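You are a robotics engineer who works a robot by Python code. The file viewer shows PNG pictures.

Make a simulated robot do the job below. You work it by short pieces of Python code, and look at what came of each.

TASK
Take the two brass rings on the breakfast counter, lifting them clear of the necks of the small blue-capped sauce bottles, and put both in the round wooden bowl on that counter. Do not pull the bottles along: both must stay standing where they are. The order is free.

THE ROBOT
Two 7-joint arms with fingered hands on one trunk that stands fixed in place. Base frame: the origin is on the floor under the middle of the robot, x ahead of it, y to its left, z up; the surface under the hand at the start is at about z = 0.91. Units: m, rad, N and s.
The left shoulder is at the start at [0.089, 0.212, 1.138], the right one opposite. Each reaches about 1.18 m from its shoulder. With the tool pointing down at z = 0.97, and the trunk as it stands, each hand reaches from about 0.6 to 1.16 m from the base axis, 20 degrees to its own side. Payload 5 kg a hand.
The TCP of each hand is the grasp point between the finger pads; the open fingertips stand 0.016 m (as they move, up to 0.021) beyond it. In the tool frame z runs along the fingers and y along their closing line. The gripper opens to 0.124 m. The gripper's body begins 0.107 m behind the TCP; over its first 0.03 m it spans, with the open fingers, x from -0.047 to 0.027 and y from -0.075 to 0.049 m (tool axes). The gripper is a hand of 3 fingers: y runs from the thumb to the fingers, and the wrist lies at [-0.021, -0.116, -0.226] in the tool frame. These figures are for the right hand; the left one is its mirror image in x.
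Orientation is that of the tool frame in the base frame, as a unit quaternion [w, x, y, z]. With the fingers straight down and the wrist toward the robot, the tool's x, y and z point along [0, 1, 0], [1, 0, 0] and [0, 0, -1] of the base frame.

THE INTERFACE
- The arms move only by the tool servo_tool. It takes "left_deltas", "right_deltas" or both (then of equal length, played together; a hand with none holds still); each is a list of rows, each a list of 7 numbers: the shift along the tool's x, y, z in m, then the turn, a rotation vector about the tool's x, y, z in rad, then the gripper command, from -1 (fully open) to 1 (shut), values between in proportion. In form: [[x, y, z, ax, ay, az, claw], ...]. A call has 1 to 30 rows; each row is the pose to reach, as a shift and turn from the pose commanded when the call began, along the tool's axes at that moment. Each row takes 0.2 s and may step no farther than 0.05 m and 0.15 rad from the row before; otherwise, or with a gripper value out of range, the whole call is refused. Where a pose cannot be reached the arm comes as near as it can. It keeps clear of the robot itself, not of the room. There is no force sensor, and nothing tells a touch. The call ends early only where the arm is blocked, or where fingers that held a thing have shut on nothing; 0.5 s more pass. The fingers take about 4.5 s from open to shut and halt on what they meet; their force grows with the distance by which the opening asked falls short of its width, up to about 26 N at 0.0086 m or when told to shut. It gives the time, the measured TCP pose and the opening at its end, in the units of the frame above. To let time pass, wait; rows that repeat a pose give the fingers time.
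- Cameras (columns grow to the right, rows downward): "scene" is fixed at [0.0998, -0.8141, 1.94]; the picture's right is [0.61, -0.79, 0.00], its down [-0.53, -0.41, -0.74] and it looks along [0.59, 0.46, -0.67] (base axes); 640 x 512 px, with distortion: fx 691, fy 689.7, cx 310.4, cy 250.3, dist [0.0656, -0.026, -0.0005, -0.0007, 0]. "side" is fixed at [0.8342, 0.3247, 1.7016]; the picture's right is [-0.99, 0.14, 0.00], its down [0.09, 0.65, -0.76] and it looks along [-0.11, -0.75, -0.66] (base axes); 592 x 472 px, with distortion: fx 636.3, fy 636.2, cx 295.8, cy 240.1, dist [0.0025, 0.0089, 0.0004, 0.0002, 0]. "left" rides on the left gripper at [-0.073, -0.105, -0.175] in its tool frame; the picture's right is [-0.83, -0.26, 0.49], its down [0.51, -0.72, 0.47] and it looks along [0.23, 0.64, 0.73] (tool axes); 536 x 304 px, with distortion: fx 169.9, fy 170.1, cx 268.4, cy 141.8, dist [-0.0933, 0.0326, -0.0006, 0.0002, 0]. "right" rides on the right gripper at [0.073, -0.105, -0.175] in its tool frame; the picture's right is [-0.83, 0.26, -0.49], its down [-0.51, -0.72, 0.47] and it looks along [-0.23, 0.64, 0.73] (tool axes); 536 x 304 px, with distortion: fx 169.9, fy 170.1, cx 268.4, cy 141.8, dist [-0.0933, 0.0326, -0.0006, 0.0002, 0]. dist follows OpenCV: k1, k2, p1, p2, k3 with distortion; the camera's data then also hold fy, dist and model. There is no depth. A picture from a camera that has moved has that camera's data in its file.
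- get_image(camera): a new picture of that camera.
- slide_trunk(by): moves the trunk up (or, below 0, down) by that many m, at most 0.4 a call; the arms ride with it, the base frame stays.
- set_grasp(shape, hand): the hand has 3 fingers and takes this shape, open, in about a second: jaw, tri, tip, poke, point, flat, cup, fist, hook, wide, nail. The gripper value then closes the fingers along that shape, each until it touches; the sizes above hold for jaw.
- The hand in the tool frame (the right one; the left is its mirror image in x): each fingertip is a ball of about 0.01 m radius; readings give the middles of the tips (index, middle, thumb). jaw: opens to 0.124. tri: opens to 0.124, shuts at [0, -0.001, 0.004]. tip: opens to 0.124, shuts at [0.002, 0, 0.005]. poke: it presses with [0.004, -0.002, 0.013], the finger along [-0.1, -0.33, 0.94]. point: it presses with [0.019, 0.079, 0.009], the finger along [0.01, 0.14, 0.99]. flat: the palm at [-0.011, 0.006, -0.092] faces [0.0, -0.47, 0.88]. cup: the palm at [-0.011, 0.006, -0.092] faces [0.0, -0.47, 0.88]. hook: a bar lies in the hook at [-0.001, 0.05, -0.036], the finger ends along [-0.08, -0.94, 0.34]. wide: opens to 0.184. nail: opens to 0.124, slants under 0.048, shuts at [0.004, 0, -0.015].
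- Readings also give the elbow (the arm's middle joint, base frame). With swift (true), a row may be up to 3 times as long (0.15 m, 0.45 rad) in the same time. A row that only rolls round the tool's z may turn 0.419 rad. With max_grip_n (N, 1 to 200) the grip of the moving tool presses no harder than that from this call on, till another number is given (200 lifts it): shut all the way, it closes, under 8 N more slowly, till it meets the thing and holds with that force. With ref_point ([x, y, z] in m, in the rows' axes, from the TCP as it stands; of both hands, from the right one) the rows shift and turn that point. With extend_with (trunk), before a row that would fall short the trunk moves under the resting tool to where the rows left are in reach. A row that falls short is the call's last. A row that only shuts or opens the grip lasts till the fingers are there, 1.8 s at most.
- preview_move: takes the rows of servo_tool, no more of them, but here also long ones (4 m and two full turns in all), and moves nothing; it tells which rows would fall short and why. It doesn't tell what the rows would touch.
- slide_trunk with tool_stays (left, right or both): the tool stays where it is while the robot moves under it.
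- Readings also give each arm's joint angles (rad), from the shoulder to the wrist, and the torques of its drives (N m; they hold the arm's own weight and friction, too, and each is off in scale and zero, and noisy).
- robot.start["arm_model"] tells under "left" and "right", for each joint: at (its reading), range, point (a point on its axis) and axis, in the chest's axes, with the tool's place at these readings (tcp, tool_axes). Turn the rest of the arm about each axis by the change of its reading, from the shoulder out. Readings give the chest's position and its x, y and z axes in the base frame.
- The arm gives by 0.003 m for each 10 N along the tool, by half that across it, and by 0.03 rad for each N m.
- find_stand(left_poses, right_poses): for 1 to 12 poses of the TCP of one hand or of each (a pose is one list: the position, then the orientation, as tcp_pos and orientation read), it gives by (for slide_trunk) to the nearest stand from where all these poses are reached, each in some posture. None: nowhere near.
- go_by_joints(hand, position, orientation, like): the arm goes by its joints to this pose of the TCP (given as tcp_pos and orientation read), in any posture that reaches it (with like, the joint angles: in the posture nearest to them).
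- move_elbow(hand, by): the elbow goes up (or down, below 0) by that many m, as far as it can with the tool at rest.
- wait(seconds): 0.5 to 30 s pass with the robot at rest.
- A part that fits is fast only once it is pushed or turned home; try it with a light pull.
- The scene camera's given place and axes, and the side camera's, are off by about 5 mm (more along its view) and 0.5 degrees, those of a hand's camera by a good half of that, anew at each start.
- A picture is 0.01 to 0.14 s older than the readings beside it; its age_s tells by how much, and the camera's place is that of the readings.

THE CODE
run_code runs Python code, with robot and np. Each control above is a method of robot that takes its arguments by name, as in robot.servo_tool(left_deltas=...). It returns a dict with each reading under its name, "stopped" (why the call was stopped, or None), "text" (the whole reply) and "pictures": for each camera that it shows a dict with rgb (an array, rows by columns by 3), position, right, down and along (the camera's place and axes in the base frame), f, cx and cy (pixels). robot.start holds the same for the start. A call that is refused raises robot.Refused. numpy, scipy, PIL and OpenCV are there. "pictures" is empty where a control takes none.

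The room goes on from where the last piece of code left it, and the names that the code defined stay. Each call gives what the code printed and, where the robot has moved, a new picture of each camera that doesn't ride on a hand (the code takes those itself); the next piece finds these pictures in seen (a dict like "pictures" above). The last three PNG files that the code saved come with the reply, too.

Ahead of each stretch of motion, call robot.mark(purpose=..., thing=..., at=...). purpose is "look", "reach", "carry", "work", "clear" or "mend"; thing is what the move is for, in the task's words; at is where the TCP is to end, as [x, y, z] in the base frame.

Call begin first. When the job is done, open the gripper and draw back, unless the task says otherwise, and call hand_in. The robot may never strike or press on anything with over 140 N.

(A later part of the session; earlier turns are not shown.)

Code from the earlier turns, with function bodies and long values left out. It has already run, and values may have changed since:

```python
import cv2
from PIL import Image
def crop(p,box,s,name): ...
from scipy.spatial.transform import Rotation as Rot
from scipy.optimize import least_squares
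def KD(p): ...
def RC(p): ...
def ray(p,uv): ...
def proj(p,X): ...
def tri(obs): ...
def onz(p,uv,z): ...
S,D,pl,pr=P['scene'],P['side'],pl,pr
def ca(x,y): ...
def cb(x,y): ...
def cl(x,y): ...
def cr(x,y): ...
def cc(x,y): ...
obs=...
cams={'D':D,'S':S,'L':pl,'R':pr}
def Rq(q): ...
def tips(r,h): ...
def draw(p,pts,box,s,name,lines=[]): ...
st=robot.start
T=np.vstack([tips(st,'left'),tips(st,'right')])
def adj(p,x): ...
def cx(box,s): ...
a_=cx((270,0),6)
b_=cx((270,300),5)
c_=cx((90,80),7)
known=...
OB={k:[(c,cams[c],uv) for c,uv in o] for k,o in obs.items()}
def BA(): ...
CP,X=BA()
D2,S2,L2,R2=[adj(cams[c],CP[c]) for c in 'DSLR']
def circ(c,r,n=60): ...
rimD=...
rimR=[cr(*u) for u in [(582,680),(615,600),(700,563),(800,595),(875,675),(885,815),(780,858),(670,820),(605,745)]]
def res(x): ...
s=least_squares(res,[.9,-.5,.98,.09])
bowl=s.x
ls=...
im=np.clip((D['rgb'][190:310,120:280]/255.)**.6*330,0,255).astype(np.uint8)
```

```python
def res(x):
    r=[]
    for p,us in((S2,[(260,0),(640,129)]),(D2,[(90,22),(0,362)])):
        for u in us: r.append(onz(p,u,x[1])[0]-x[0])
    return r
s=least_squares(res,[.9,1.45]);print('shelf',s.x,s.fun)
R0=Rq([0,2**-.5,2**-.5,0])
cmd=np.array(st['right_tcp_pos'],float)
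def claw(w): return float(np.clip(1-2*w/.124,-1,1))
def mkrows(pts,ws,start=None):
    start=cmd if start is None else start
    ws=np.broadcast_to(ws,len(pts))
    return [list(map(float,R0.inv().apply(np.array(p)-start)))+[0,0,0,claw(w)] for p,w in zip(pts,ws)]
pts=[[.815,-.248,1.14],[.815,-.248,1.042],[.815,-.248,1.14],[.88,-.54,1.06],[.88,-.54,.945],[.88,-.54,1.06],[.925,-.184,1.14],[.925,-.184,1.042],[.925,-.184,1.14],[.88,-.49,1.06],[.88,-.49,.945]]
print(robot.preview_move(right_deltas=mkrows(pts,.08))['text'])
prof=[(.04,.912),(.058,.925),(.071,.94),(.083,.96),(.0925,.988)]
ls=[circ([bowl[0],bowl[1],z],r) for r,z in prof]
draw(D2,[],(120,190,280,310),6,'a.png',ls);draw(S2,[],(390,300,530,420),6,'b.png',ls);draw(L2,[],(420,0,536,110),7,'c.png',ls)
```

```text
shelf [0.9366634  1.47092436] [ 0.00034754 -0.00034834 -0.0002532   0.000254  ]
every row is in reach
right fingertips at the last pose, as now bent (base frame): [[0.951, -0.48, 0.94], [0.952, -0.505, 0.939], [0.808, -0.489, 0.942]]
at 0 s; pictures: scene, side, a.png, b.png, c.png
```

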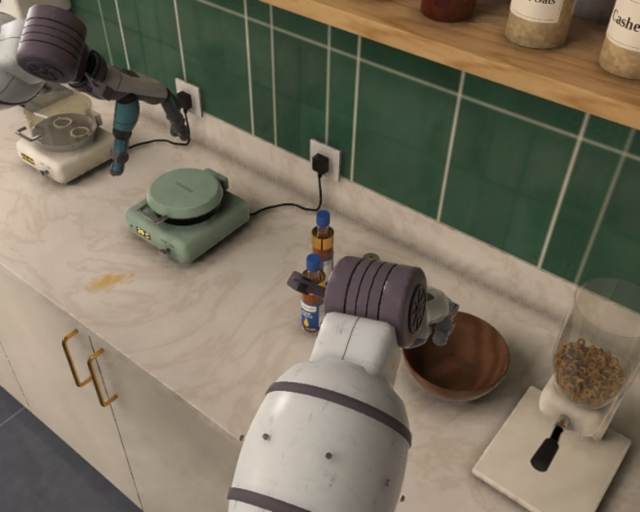

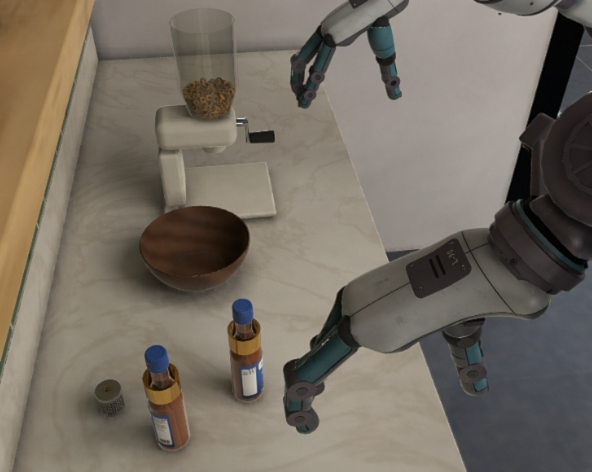

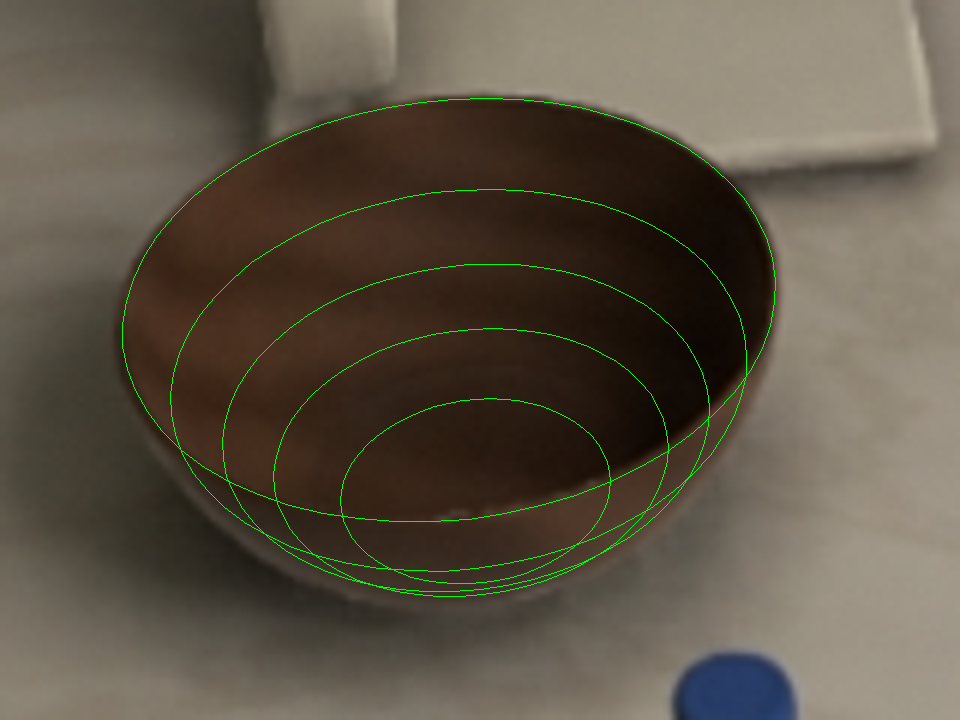

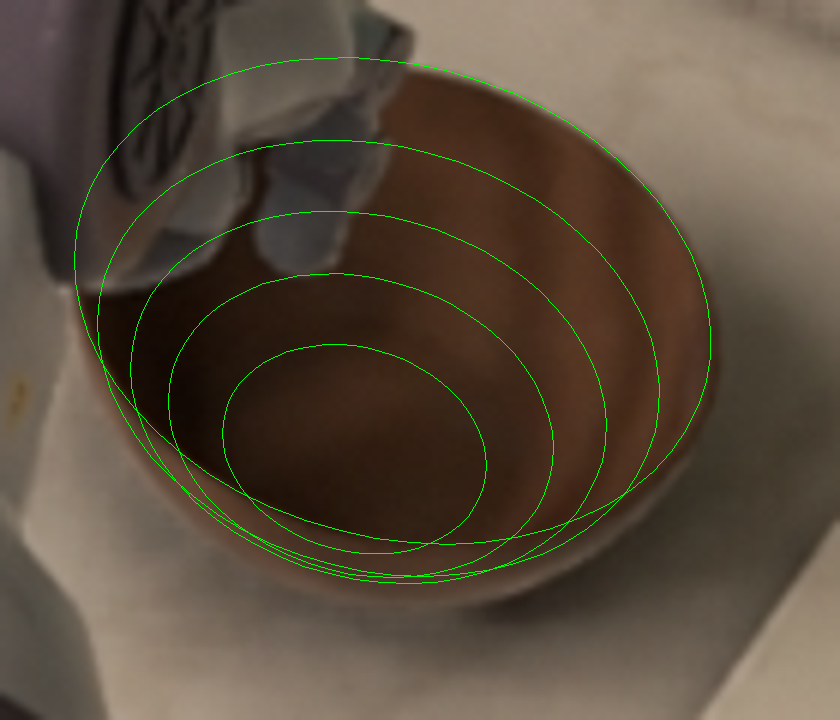

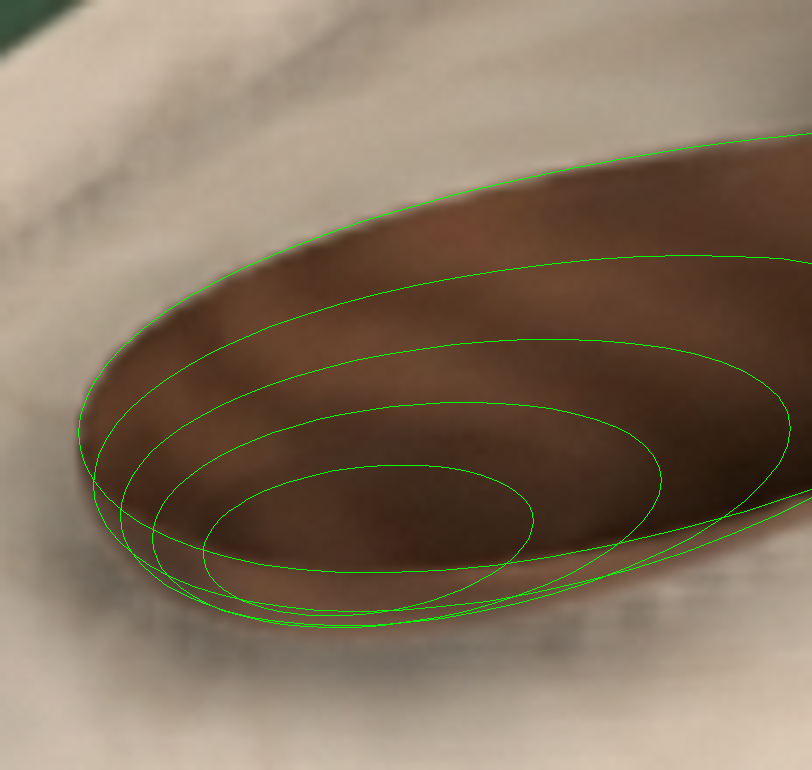

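```python
from math import comb
def bez(ctrl,n,ease=True):
    ctrl=np.array(ctrl,float);m=len(ctrl)-1;t=np.linspace(0,1,400)
    c=sum(comb(m,i)*((1-t)**(m-i)*t**i)[:,None]*ctrl[i] for i in range(m+1))
    return samp(c,n,ease)
def samp(c,n,ease=True):
    s=np.r_[0,np.cumsum(np.linalg.norm(np.diff(c,axis=0),axis=1))]
    u=np.arange(1,n+1)/n
    if ease: u=.25*u+.75*(.5-.5*np.cos(np.pi*u))
    return np.c_[[np.interp(u*s[-1],s,c[:,k]) for k in range(3)]].T
def go(pts,ws,**kw):
    global cmd,last
    r=robot.servo_tool(right_deltas=mkrows(pts,ws),**kw);last=r
    cmd=np.array(pts[-1],float) if not r['stopped'] else np.array(r['right_tcp_pos'])
    print('stopped',r['stopped'],'cmd',cmd.round(4),{k:r[k] for k in ['t','right_tcp_pos','right_orientation','right_width','right_fingertips','right_elbow']})
    return r
def pic(c):
    p=robot.get_image(camera=c)['pictures'][c];return p,adj(p,CP[{'side':'D','scene':'S','left':'L','right':'R'}[c]])
def bl():
    ls=[]
    for b in 'fn':
        c=X[b+'ring'];ls+=[circ(c,.0225),circ(c-[0,0,.026],.0225),circ(X[b+'cap'],.013)]
    return ls
tgt=np.array([.8155,-.2485,1.122])
robot.mark(purpose='reach',thing='brass ring on the near sauce bottle',at=[.8155,-.2485,1.043])
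pts=bez([cmd,[.76,-.335,1.22],[tgt[0],tgt[1],1.20],tgt],13)
print(np.linalg.norm(np.diff(np.vstack([cmd,pts]),axis=0),axis=1).round(3))
r=go(pts,np.linspace(.12,.08,13))
pr1,R21=pic('right');pl1,L21=pic('left');pd1,D21=pic('side')
T1=tips(r,'right')
draw(R21,T1,(170,90,370,270),5,'a.png',bl());draw(L21,T1,(320,30,480,160),7,'b.png',bl());draw(D21,T1,(130,180,350,420),4,'c.png',bl())
```

```text
[0.012 0.021 0.029 0.035 0.04  0.043 0.045 0.043 0.04  0.035 0.028 0.021
 0.012]
stopped None cmd [ 0.8155 -0.2485  1.122 ] {'t': 3.1, 'right_tcp_pos': [0.815, -0.2464, 1.1211], 'right_orientation': [0.0, 0.707, 0.707, 0.0], 'right_width': 0.0791, 'right_fingertips': [[0.0076, 0.0493, 0.0053], [-0.0152, 0.0488, 0.0047], [0.0, -0.0499, 0.0034]], 'right_elbow': [0.3393, -0.5185, 1.4092]}
at 3 s; pictures: scene, side, a.png, b.png, c.png
```

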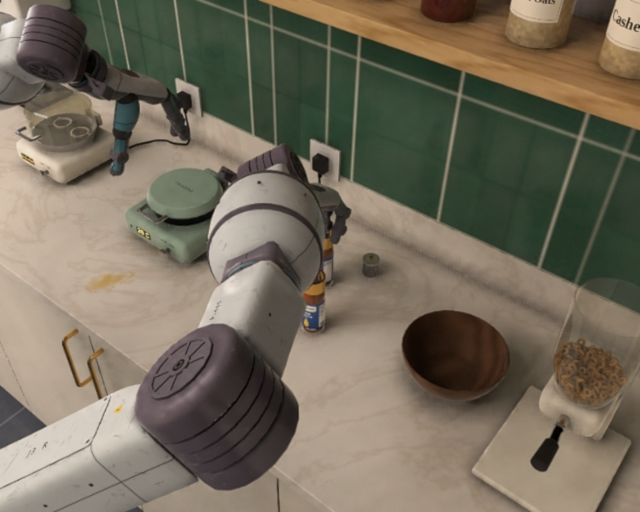

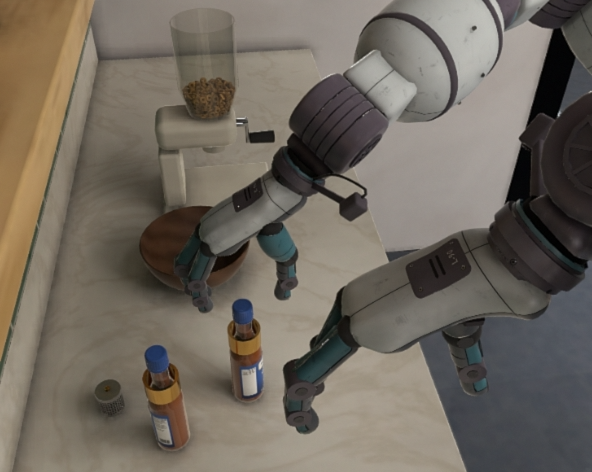

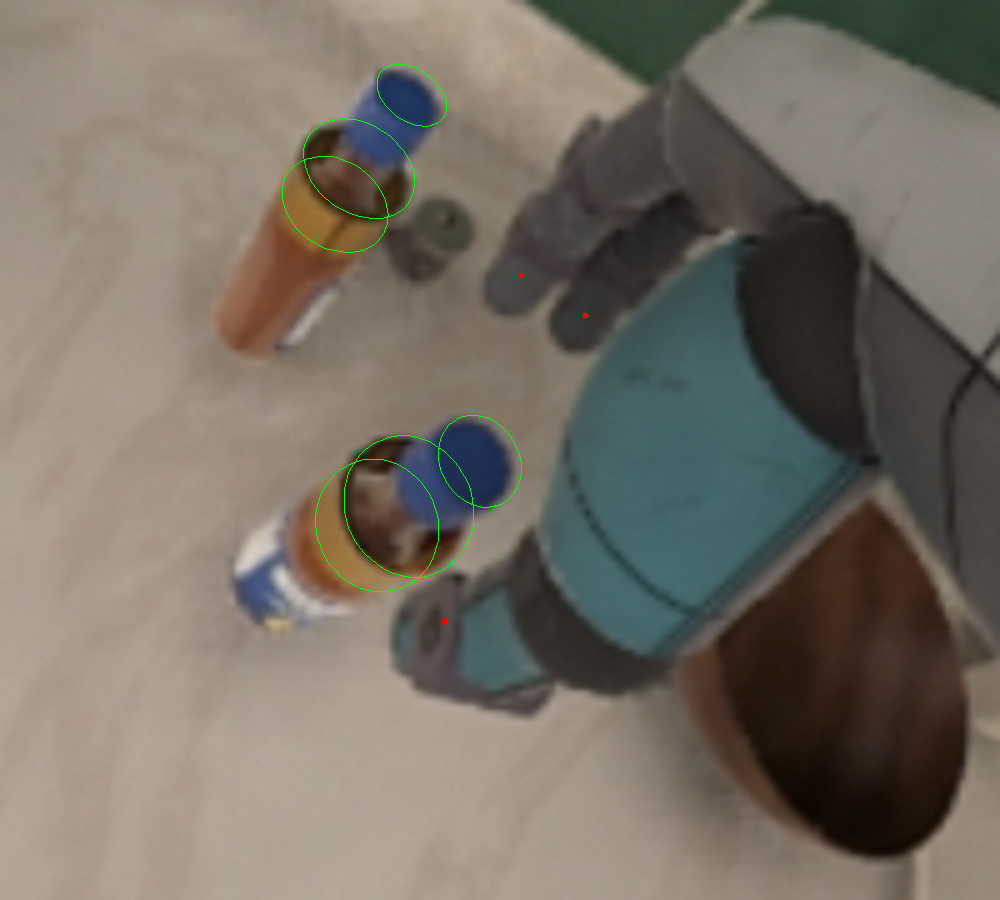

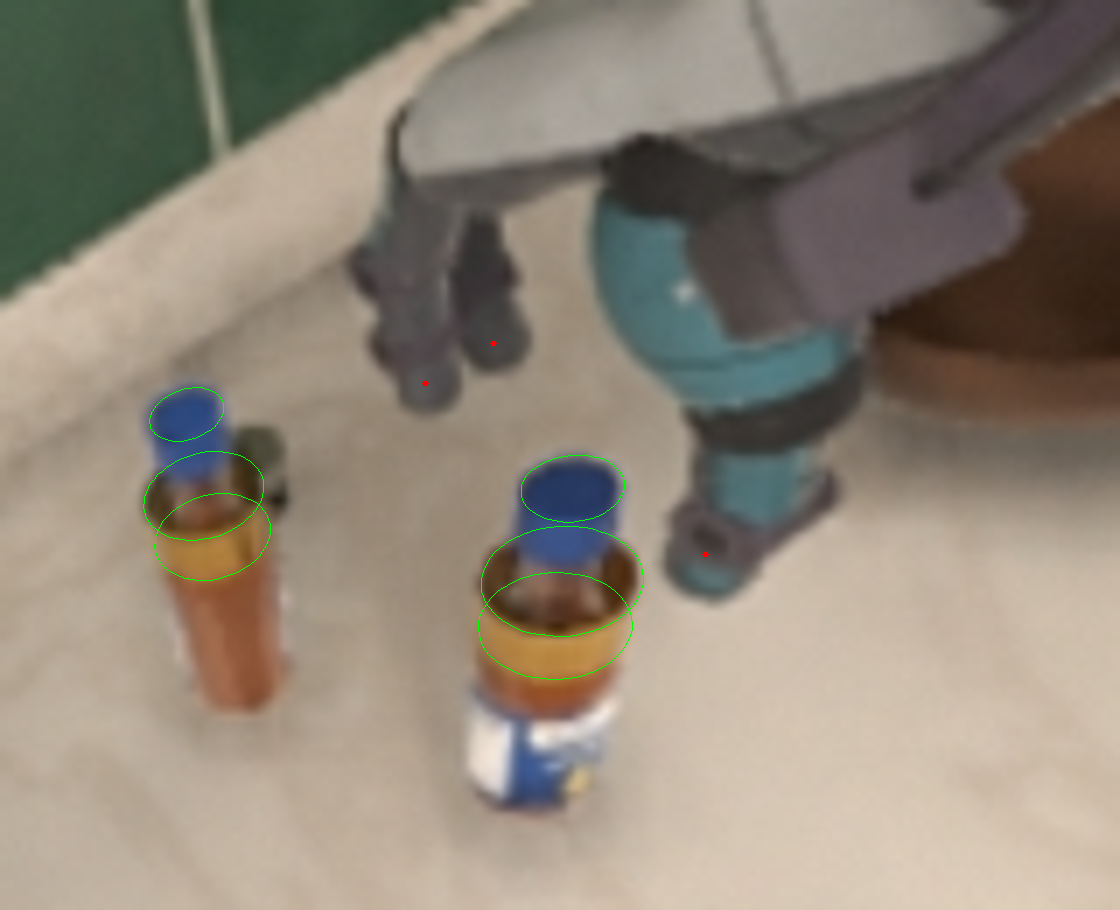

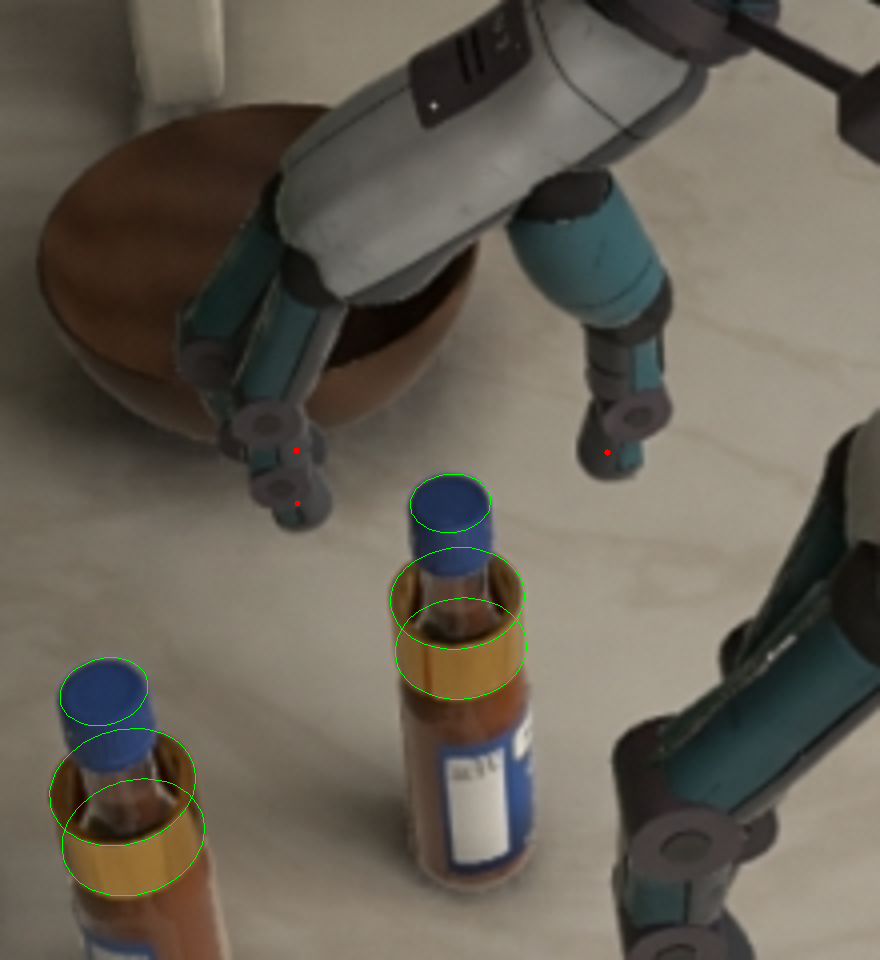

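```python
a_=cx((170,90),5);b_=cx((320,30),7);c_=cx((130,180),4)
OB['fcap'].append(('R',pr1,a_(406,98)));OB['ncap'].append(('R',pr1,a_(474,463)))
OB['fring'].append(('R',pr1,a_(358,171)));OB['nring'].append(('R',pr1,a_(406,507)));OB['knob'].append(('R',pr1,a_(448,218)))
known+=[('R',pr1,T1[0],a_(516,282),.7),('R',pr1,T1[1],a_(580,321),.7),('L',pl1,T1[0],b_(428,383),.6),('L',pl1,T1[1],b_(495,341),.6),
('D',pd1,T1[0],c_(302,501),.8),('D',pd1,T1[2],c_(609,450),.8)]
CP,X=BA()
D2,S2,L2,R2=[adj(cams[c],CP[c]) for c in 'DSLR']
print(last['text'])
print(robot.preview_move(right_deltas=[[0,0,0,0,0,0,claw(.08)]])['text'],T1)
```

```text
cost 12.321678180809146 98
fcap [ 0.9264 -0.1874  1.0955] [0.0009 0.0008 0.0012]
ncap [ 0.8169 -0.2513  1.0957] [0.0007 0.0008 0.0011]
fring [ 0.9267 -0.1872  1.0497] [0.0009 0.0008 0.0013]
nring [ 0.8167 -0.2518  1.0491] [0.0007 0.0008 0.0012]
knob [ 1.0145 -0.249   0.9556] [0.0013 0.001  0.0018]
t: 3.1
left_tcp_pos: [0.7082, 0.0233, 1.2686]
left_orientation: [0.0, 0.707, 0.707, 0.0]
left_width: 0.1236
left_shape: jaw
left_fingertips: [[-0.0086, 0.0717, 0.0041], [0.0162, 0.0707, 0.0053], [-0.0005, -0.072, 0.0025]]
left_joint angles: [2.522, 0.541, -1.244, 1.77, 1.367, -1.789, 1.166]
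left_joint torques: [38.41, -6.56, 11.31, -3.77, -1.02, 0.58, 0.05]
left_elbow: [0.485, 0.4305, 1.3022]
right_tcp_pos: [0.815, -0.2464, 1.1211]
right_orientation: [0.0, 0.707, 0.707, 0.0]
right_width: 0.0791
right_shape: jaw
right_fingertips: [[0.0076, 0.0493, 0.0053], [-0.0152, 0.0488, 0.0047], [0.0, -0.0499, 0.0034]]
right_joint angles: [-0.086, 2.396, 0.752, 1.745, 1.672, -0.911, 0.888]
right_joint torques: [35.02, 11.26, 18.36, -10.05, -0.8, 0.77, -0.05]
right_elbow: [0.3393, -0.5185, 1.4092]
right joints allow a turn about the tool's z of: [1.396, -2.269]
trunk travel left (down, up): [-0.33, 0.234]
chest position: [0.0735, -0.0007, 1.1491]
chest axes: [[0.8332, 0.0001, -0.5529], [-0.0001, 1.0, 0.0], [0.5529, 0.0, 0.8332]]
every row is in reach
right fingertips at the last pose, as now bent (base frame): [[0.865, -0.239, 1.116], [0.865, -0.262, 1.116], [0.766, -0.247, 1.118]] [[ 0.8643 -0.2388  1.1158]
 [ 0.8638 -0.2616  1.1164]
 [ 0.7651 -0.2464  1.1177]]
at 3 s; pictures: scene, side
```

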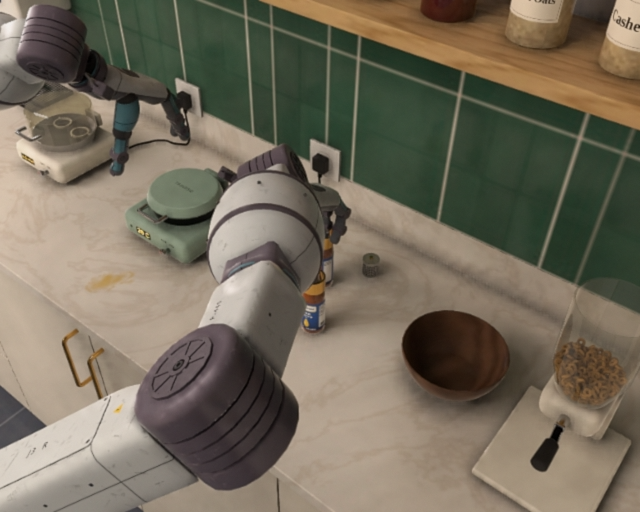

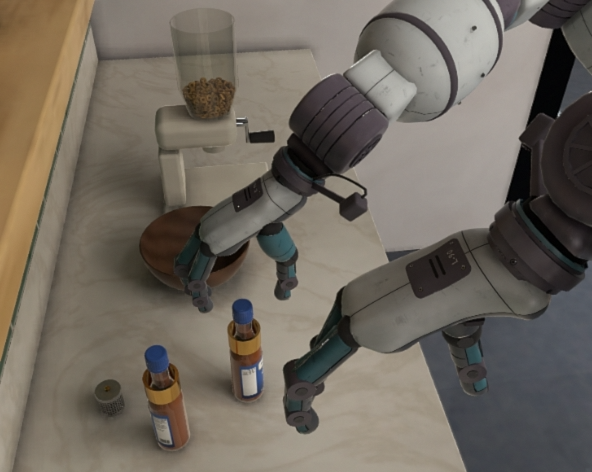

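```python
cmd=np.array([.8155,-.2467,1.1212])
g=np.array([.8162,-.2486,1.0425])
pts=bez([cmd,[g[0],g[1],1.09],g],6)
r=go(pts,np.linspace(.078,.062,6))
err=np.array(r['right_tcp_pos'])-g;print(err)
if np.abs(err).max()<.0025 and not r['stopped']:
    r=go([g],0.,max_grip_n=10)
def show(r,boxD=(130,180,350,420),boxL=(320,30,480,160),extra=[]):
    global pr1,R21,pl1,L21,pd1,D21
    pr1,R21=pic('right');pl1,L21=pic('left');pd1,D21=pic('side')
    T1=tips(r,'right');ls=bl()+extra
    draw(R21,T1,(170,70,370,250),5,'a.png',ls);draw(L21,T1,boxL,7,'b.png',ls);draw(D21,T1,boxD,4,'c.png',ls)
show(r)
```

```text
stopped None cmd [ 0.8162 -0.2486  1.0425] {'t': 4.8, 'right_tcp_pos': [0.8172, -0.2492, 1.0421], 'right_orientation': [0.0, 0.707, 0.707, 0.0], 'right_width': 0.062, 'right_fingertips': [[0.0078, 0.0398, 0.0044], [-0.0153, 0.0418, 0.0055], [0.0, -0.0412, 0.0025]], 'right_elbow': [0.3548, -0.52, 1.3891]}
[ 0.001  -0.0006 -0.0004]
stopped None cmd [ 0.8162 -0.2486  1.0425] {'t': 6.8, 'right_tcp_pos': [0.8173, -0.2494, 1.0421], 'right_orientation': [0.0, 0.707, 0.707, 0.0], 'right_width': 0.0339, 'right_fingertips': [[0.0073, 0.024, 0.0053], [-0.0164, 0.0258, 0.0052], [-0.0001, -0.0283, 0.0034]], 'right_elbow': [0.3548, -0.52, 1.3891]}
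at 7 s; pictures: scene, side, a.png, b.png, c.png
```

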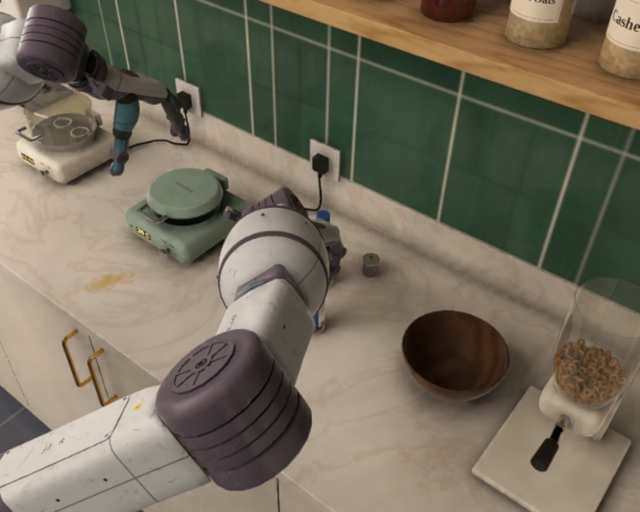

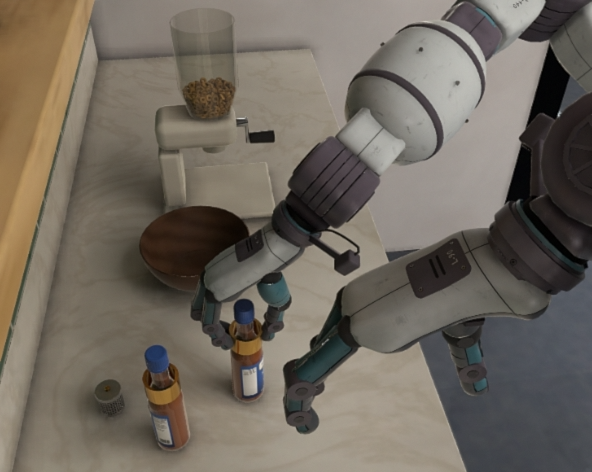

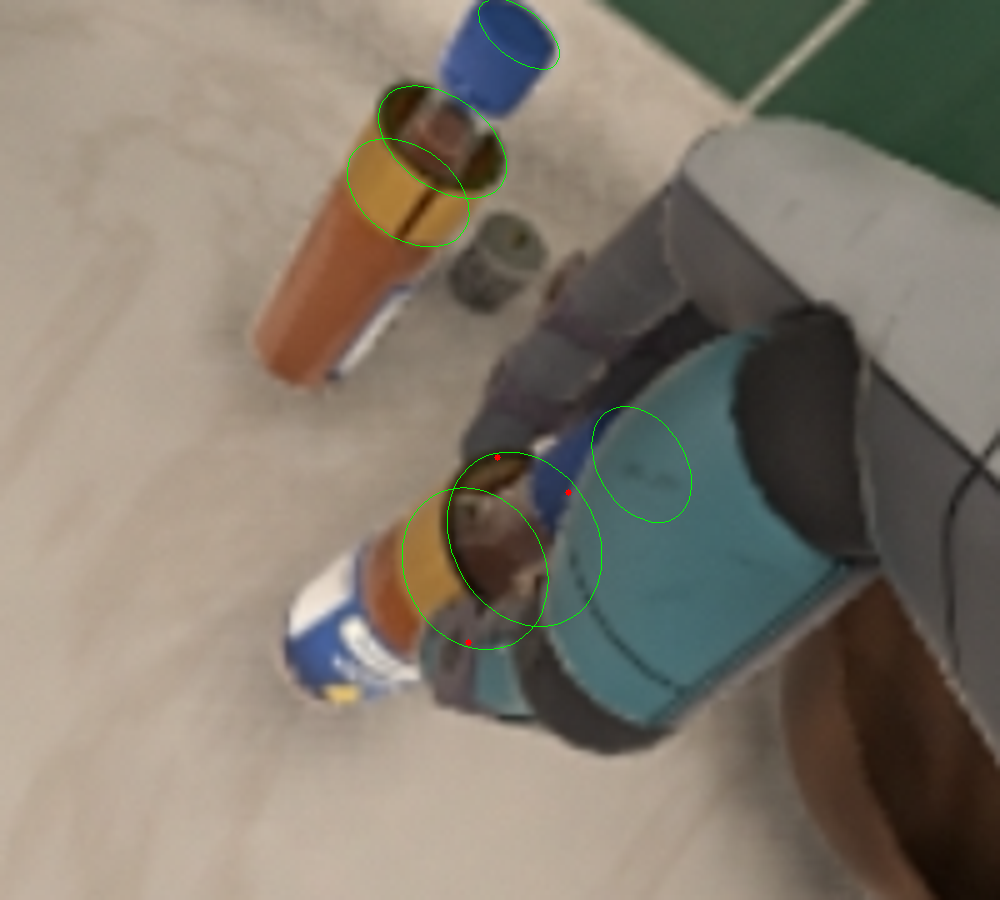

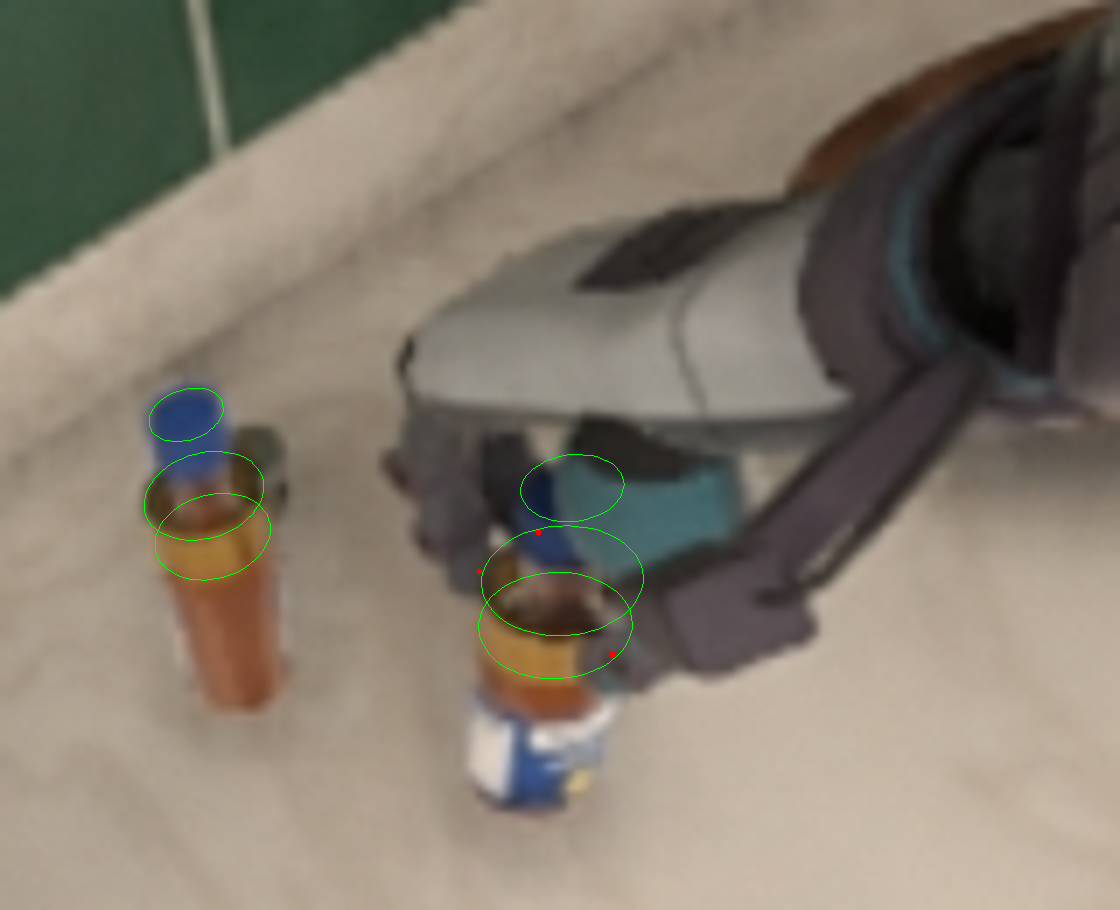

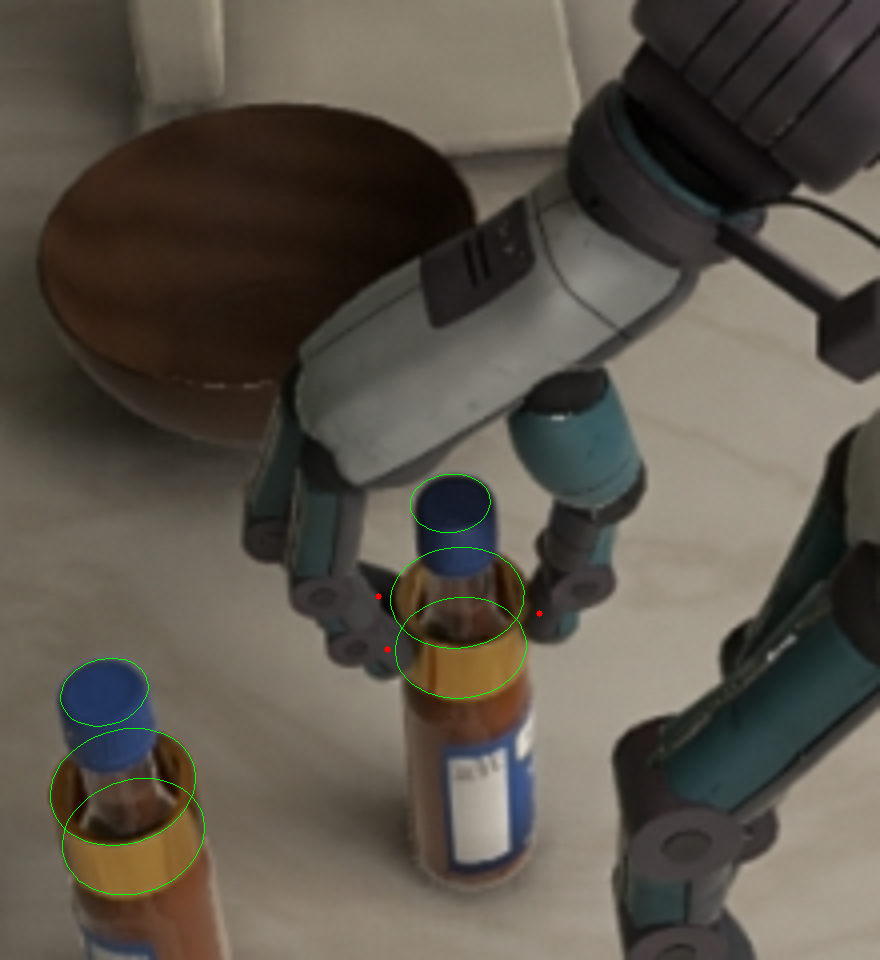

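```python
robot.mark(purpose='carry',thing='brass ring from the near bottle to the wooden bowl',at=[.881,-.539,.94])
r=go([g+[0,0,d] for d in(.003,.008,.015)],0.)
show(r)
```

```text
stopped None cmd [ 0.8162 -0.2486  1.0575] {'t': 7.8, 'right_tcp_pos': [0.8178, -0.2491, 1.0574], 'right_orientation': [0.0, 0.708, 0.706, 0.0], 'right_width': 0.0329, 'right_fingertips': [[0.0097, 0.0249, 0.0051], [-0.0164, 0.0258, 0.0052], [0.0004, -0.0301, 0.0038]], 'right_elbow': [0.3526, -0.5215, 1.3943]}
at 8 s; pictures: scene, side, a.png, b.png, c.png
```

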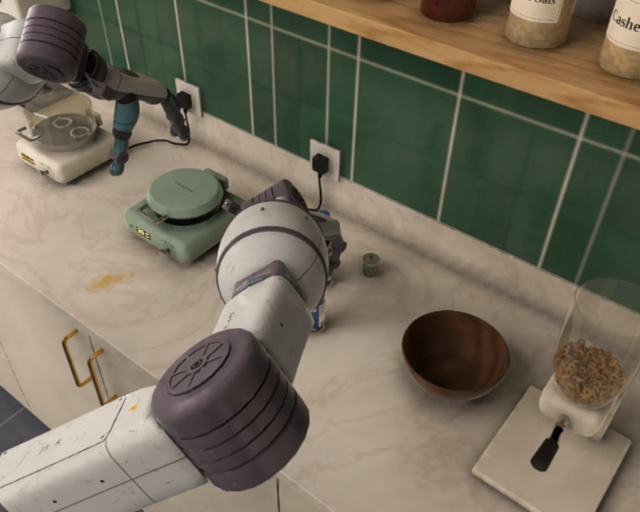

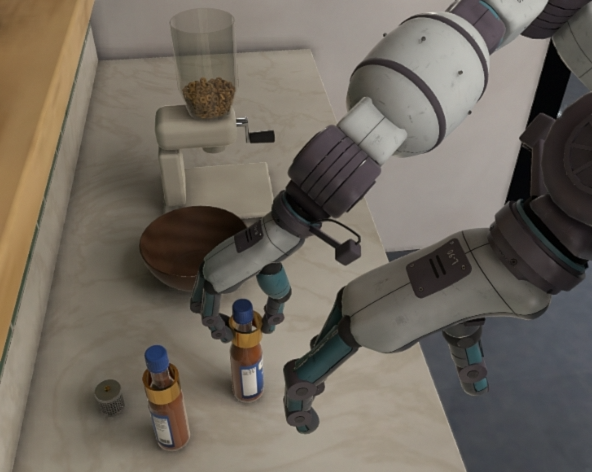

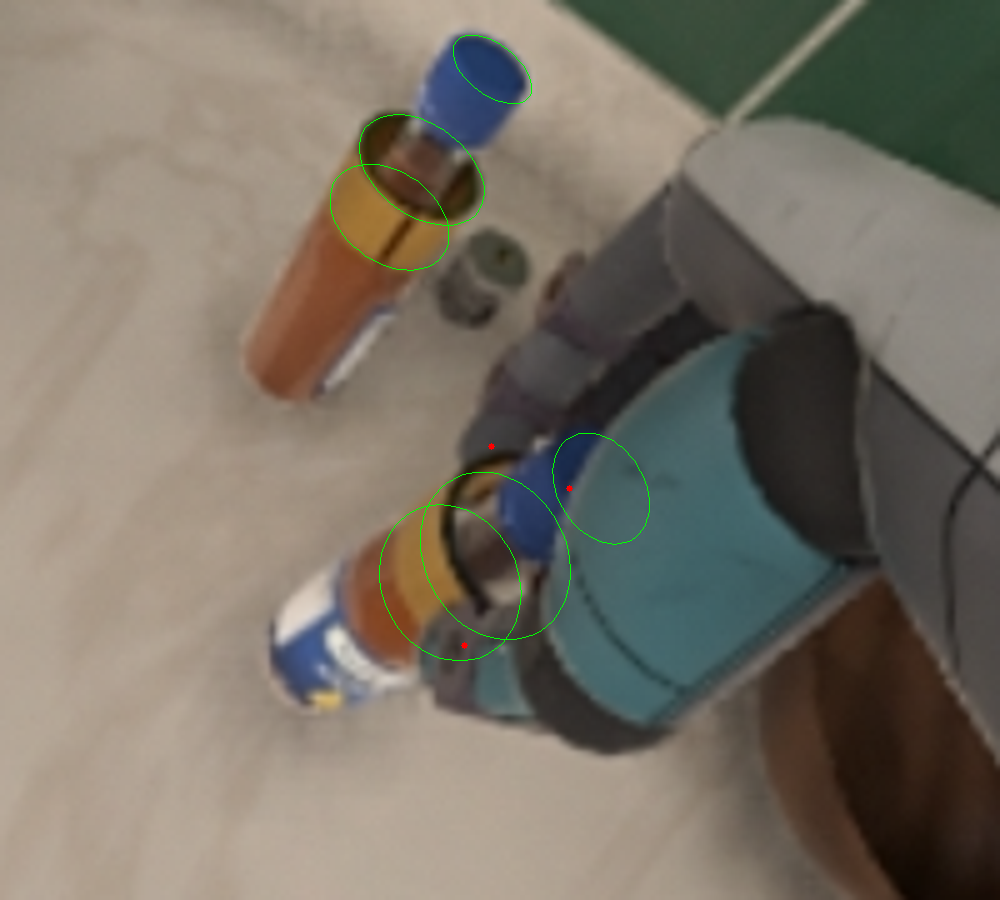

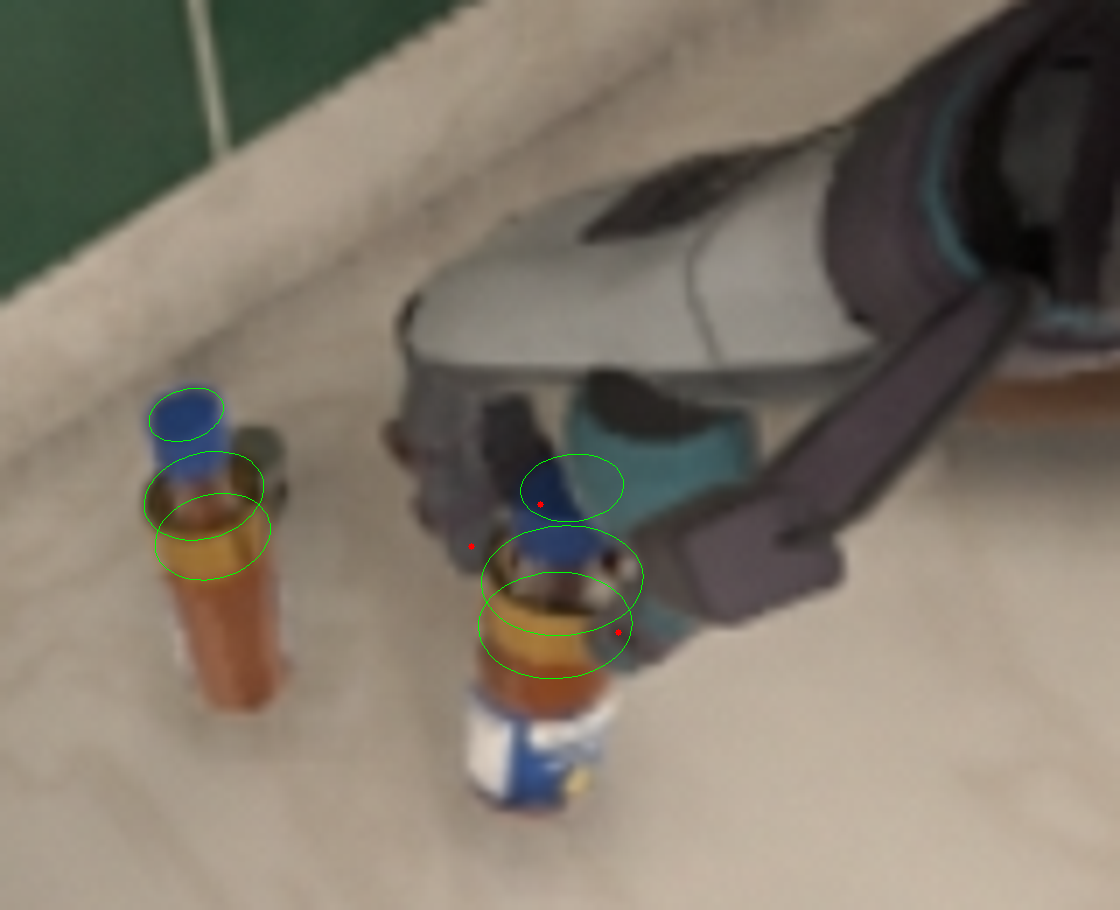

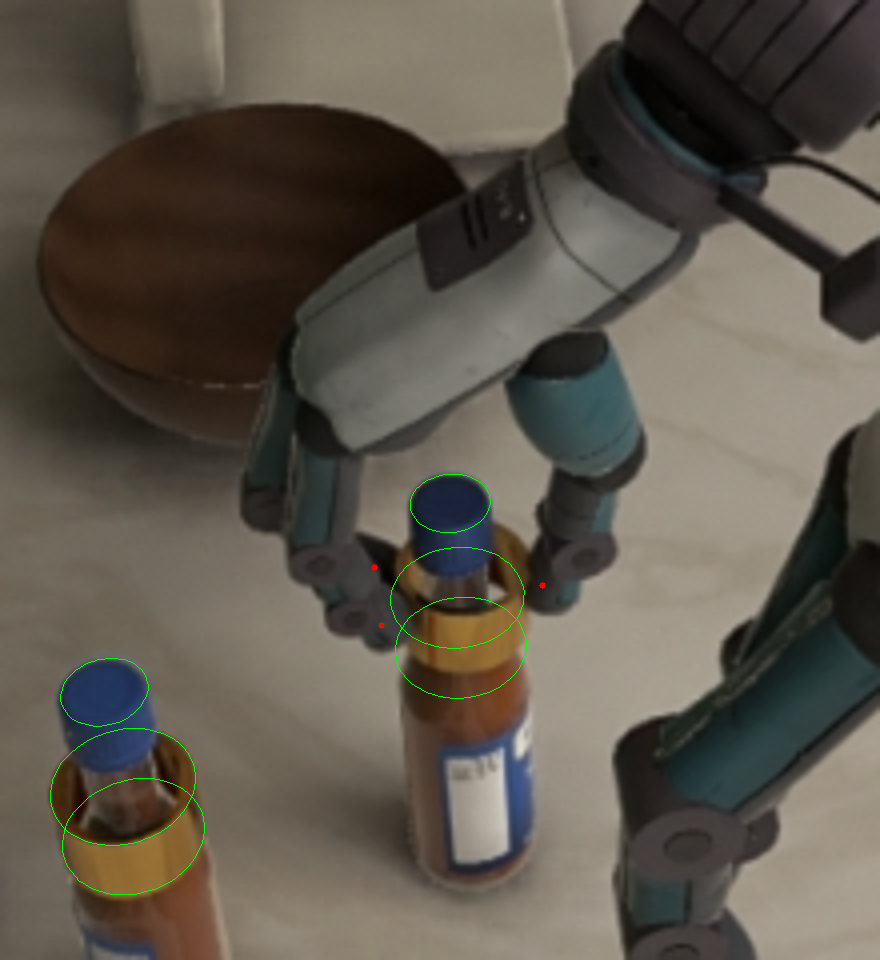

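```python
def bcurve(ctrl):
    ctrl=np.array(ctrl,float);m=len(ctrl)-1;t=np.linspace(0,1,400)
    return sum(comb(m,i)*((1-t)**(m-i)*t**i)[:,None]*ctrl[i] for i in range(m+1))
def by_steps(c,steps):
    s=np.r_[0,np.cumsum(np.linalg.norm(np.diff(c,axis=0),axis=1))]
    u=np.cumsum(steps)/np.sum(steps)
    return np.c_[[np.interp(u*s[-1],s,c[:,k]) for k in range(3)]].T
up=[np.array([g[0]+dx,g[1],z]) for dx,z in[(.0015,1.063),(.002,1.073),(.002,1.086),(.002,1.10),(.002,1.115),(.002,1.13)]]
pl_=np.array([.882,-.538,.943])
a=up[-1]
c=np.vstack([bcurve([a,a+[0,0,.03],a+[.004,-.02,.032],a+[.014,-.07,.025]]),bcurve([a+[.014,-.07,.025],a+[.04,-.19,.008],[pl_[0],pl_[1],1.11],[pl_[0],pl_[1],1.0]]),bcurve([[pl_[0],pl_[1],1.0],pl_])])
pts=np.vstack([up,by_steps(c,[15,18,24,32,38,40,40,40,38,35,32,28,23,18,13,8,4])])
print(np.c_[pts,np.linalg.norm(np.diff(np.vstack([cmd,pts]),axis=0),axis=1)].round(3))
r=go(pts,0.)
tc=np.array(r['right_tcp_pos'])+[-.003,-.003,0]
ex=[circ(bowl[:3],bowl[3]),circ(tc+[0,0,.007],.0225),circ(tc-[0,0,.019],.0225)]
show(r,boxD=(110,130,330,370),boxL=(380,0,536,150),extra=ex)
```

```text
[[ 0.818 -0.249  1.063  0.006]
 [ 0.818 -0.249  1.073  0.01 ]
 [ 0.818 -0.249  1.086  0.013]
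 [ 0.818 -0.249  1.1    0.014]
 [ 0.818 -0.249  1.115  0.015]
 [ 0.818 -0.249  1.13   0.015]
 [ 0.819 -0.251  1.145  0.015]
 [ 0.821 -0.264  1.156  0.018]
 [ 0.826 -0.288  1.158  0.024]
 [ 0.832 -0.319  1.155  0.032]
 [ 0.84  -0.356  1.149  0.038]
 [ 0.849 -0.395  1.141  0.04 ]
 [ 0.857 -0.432  1.131  0.04 ]
 [ 0.866 -0.469  1.115  0.04 ]
 [ 0.873 -0.499  1.094  0.038]
 [ 0.878 -0.521  1.067  0.035]
 [ 0.881 -0.534  1.037  0.032]
 [ 0.882 -0.538  1.009  0.028]
 [ 0.882 -0.538  0.986  0.023]
 [ 0.882 -0.538  0.968  0.018]
 [ 0.882 -0.538  0.955  0.013]
 [ 0.882 -0.538  0.947  0.008]
 [ 0.882 -0.538  0.943  0.004]]
stopped None cmd [ 0.882 -0.538  0.943] {'t': 12.9, 'right_tcp_pos': [0.8824, -0.5381, 0.9429], 'right_orientation': [0.0, 0.707, 0.707, 0.0], 'right_width': 0.0331, 'right_fingertips': [[0.0076, 0.026, 0.0041], [-0.0162, 0.025, 0.0039], [0.0012, -0.0301, 0.0043]], 'right_elbow': [0.3382, -0.6024, 1.2705]}
code3:23: RuntimeWarning: invalid value encountered in cast
  for l in lines: cv2.polylines(im,[np.round(f(l)).astype(np.int32)],False,(0,255,0),1)
at 13 s; pictures: scene, side, a.png, b.png, c.png
```

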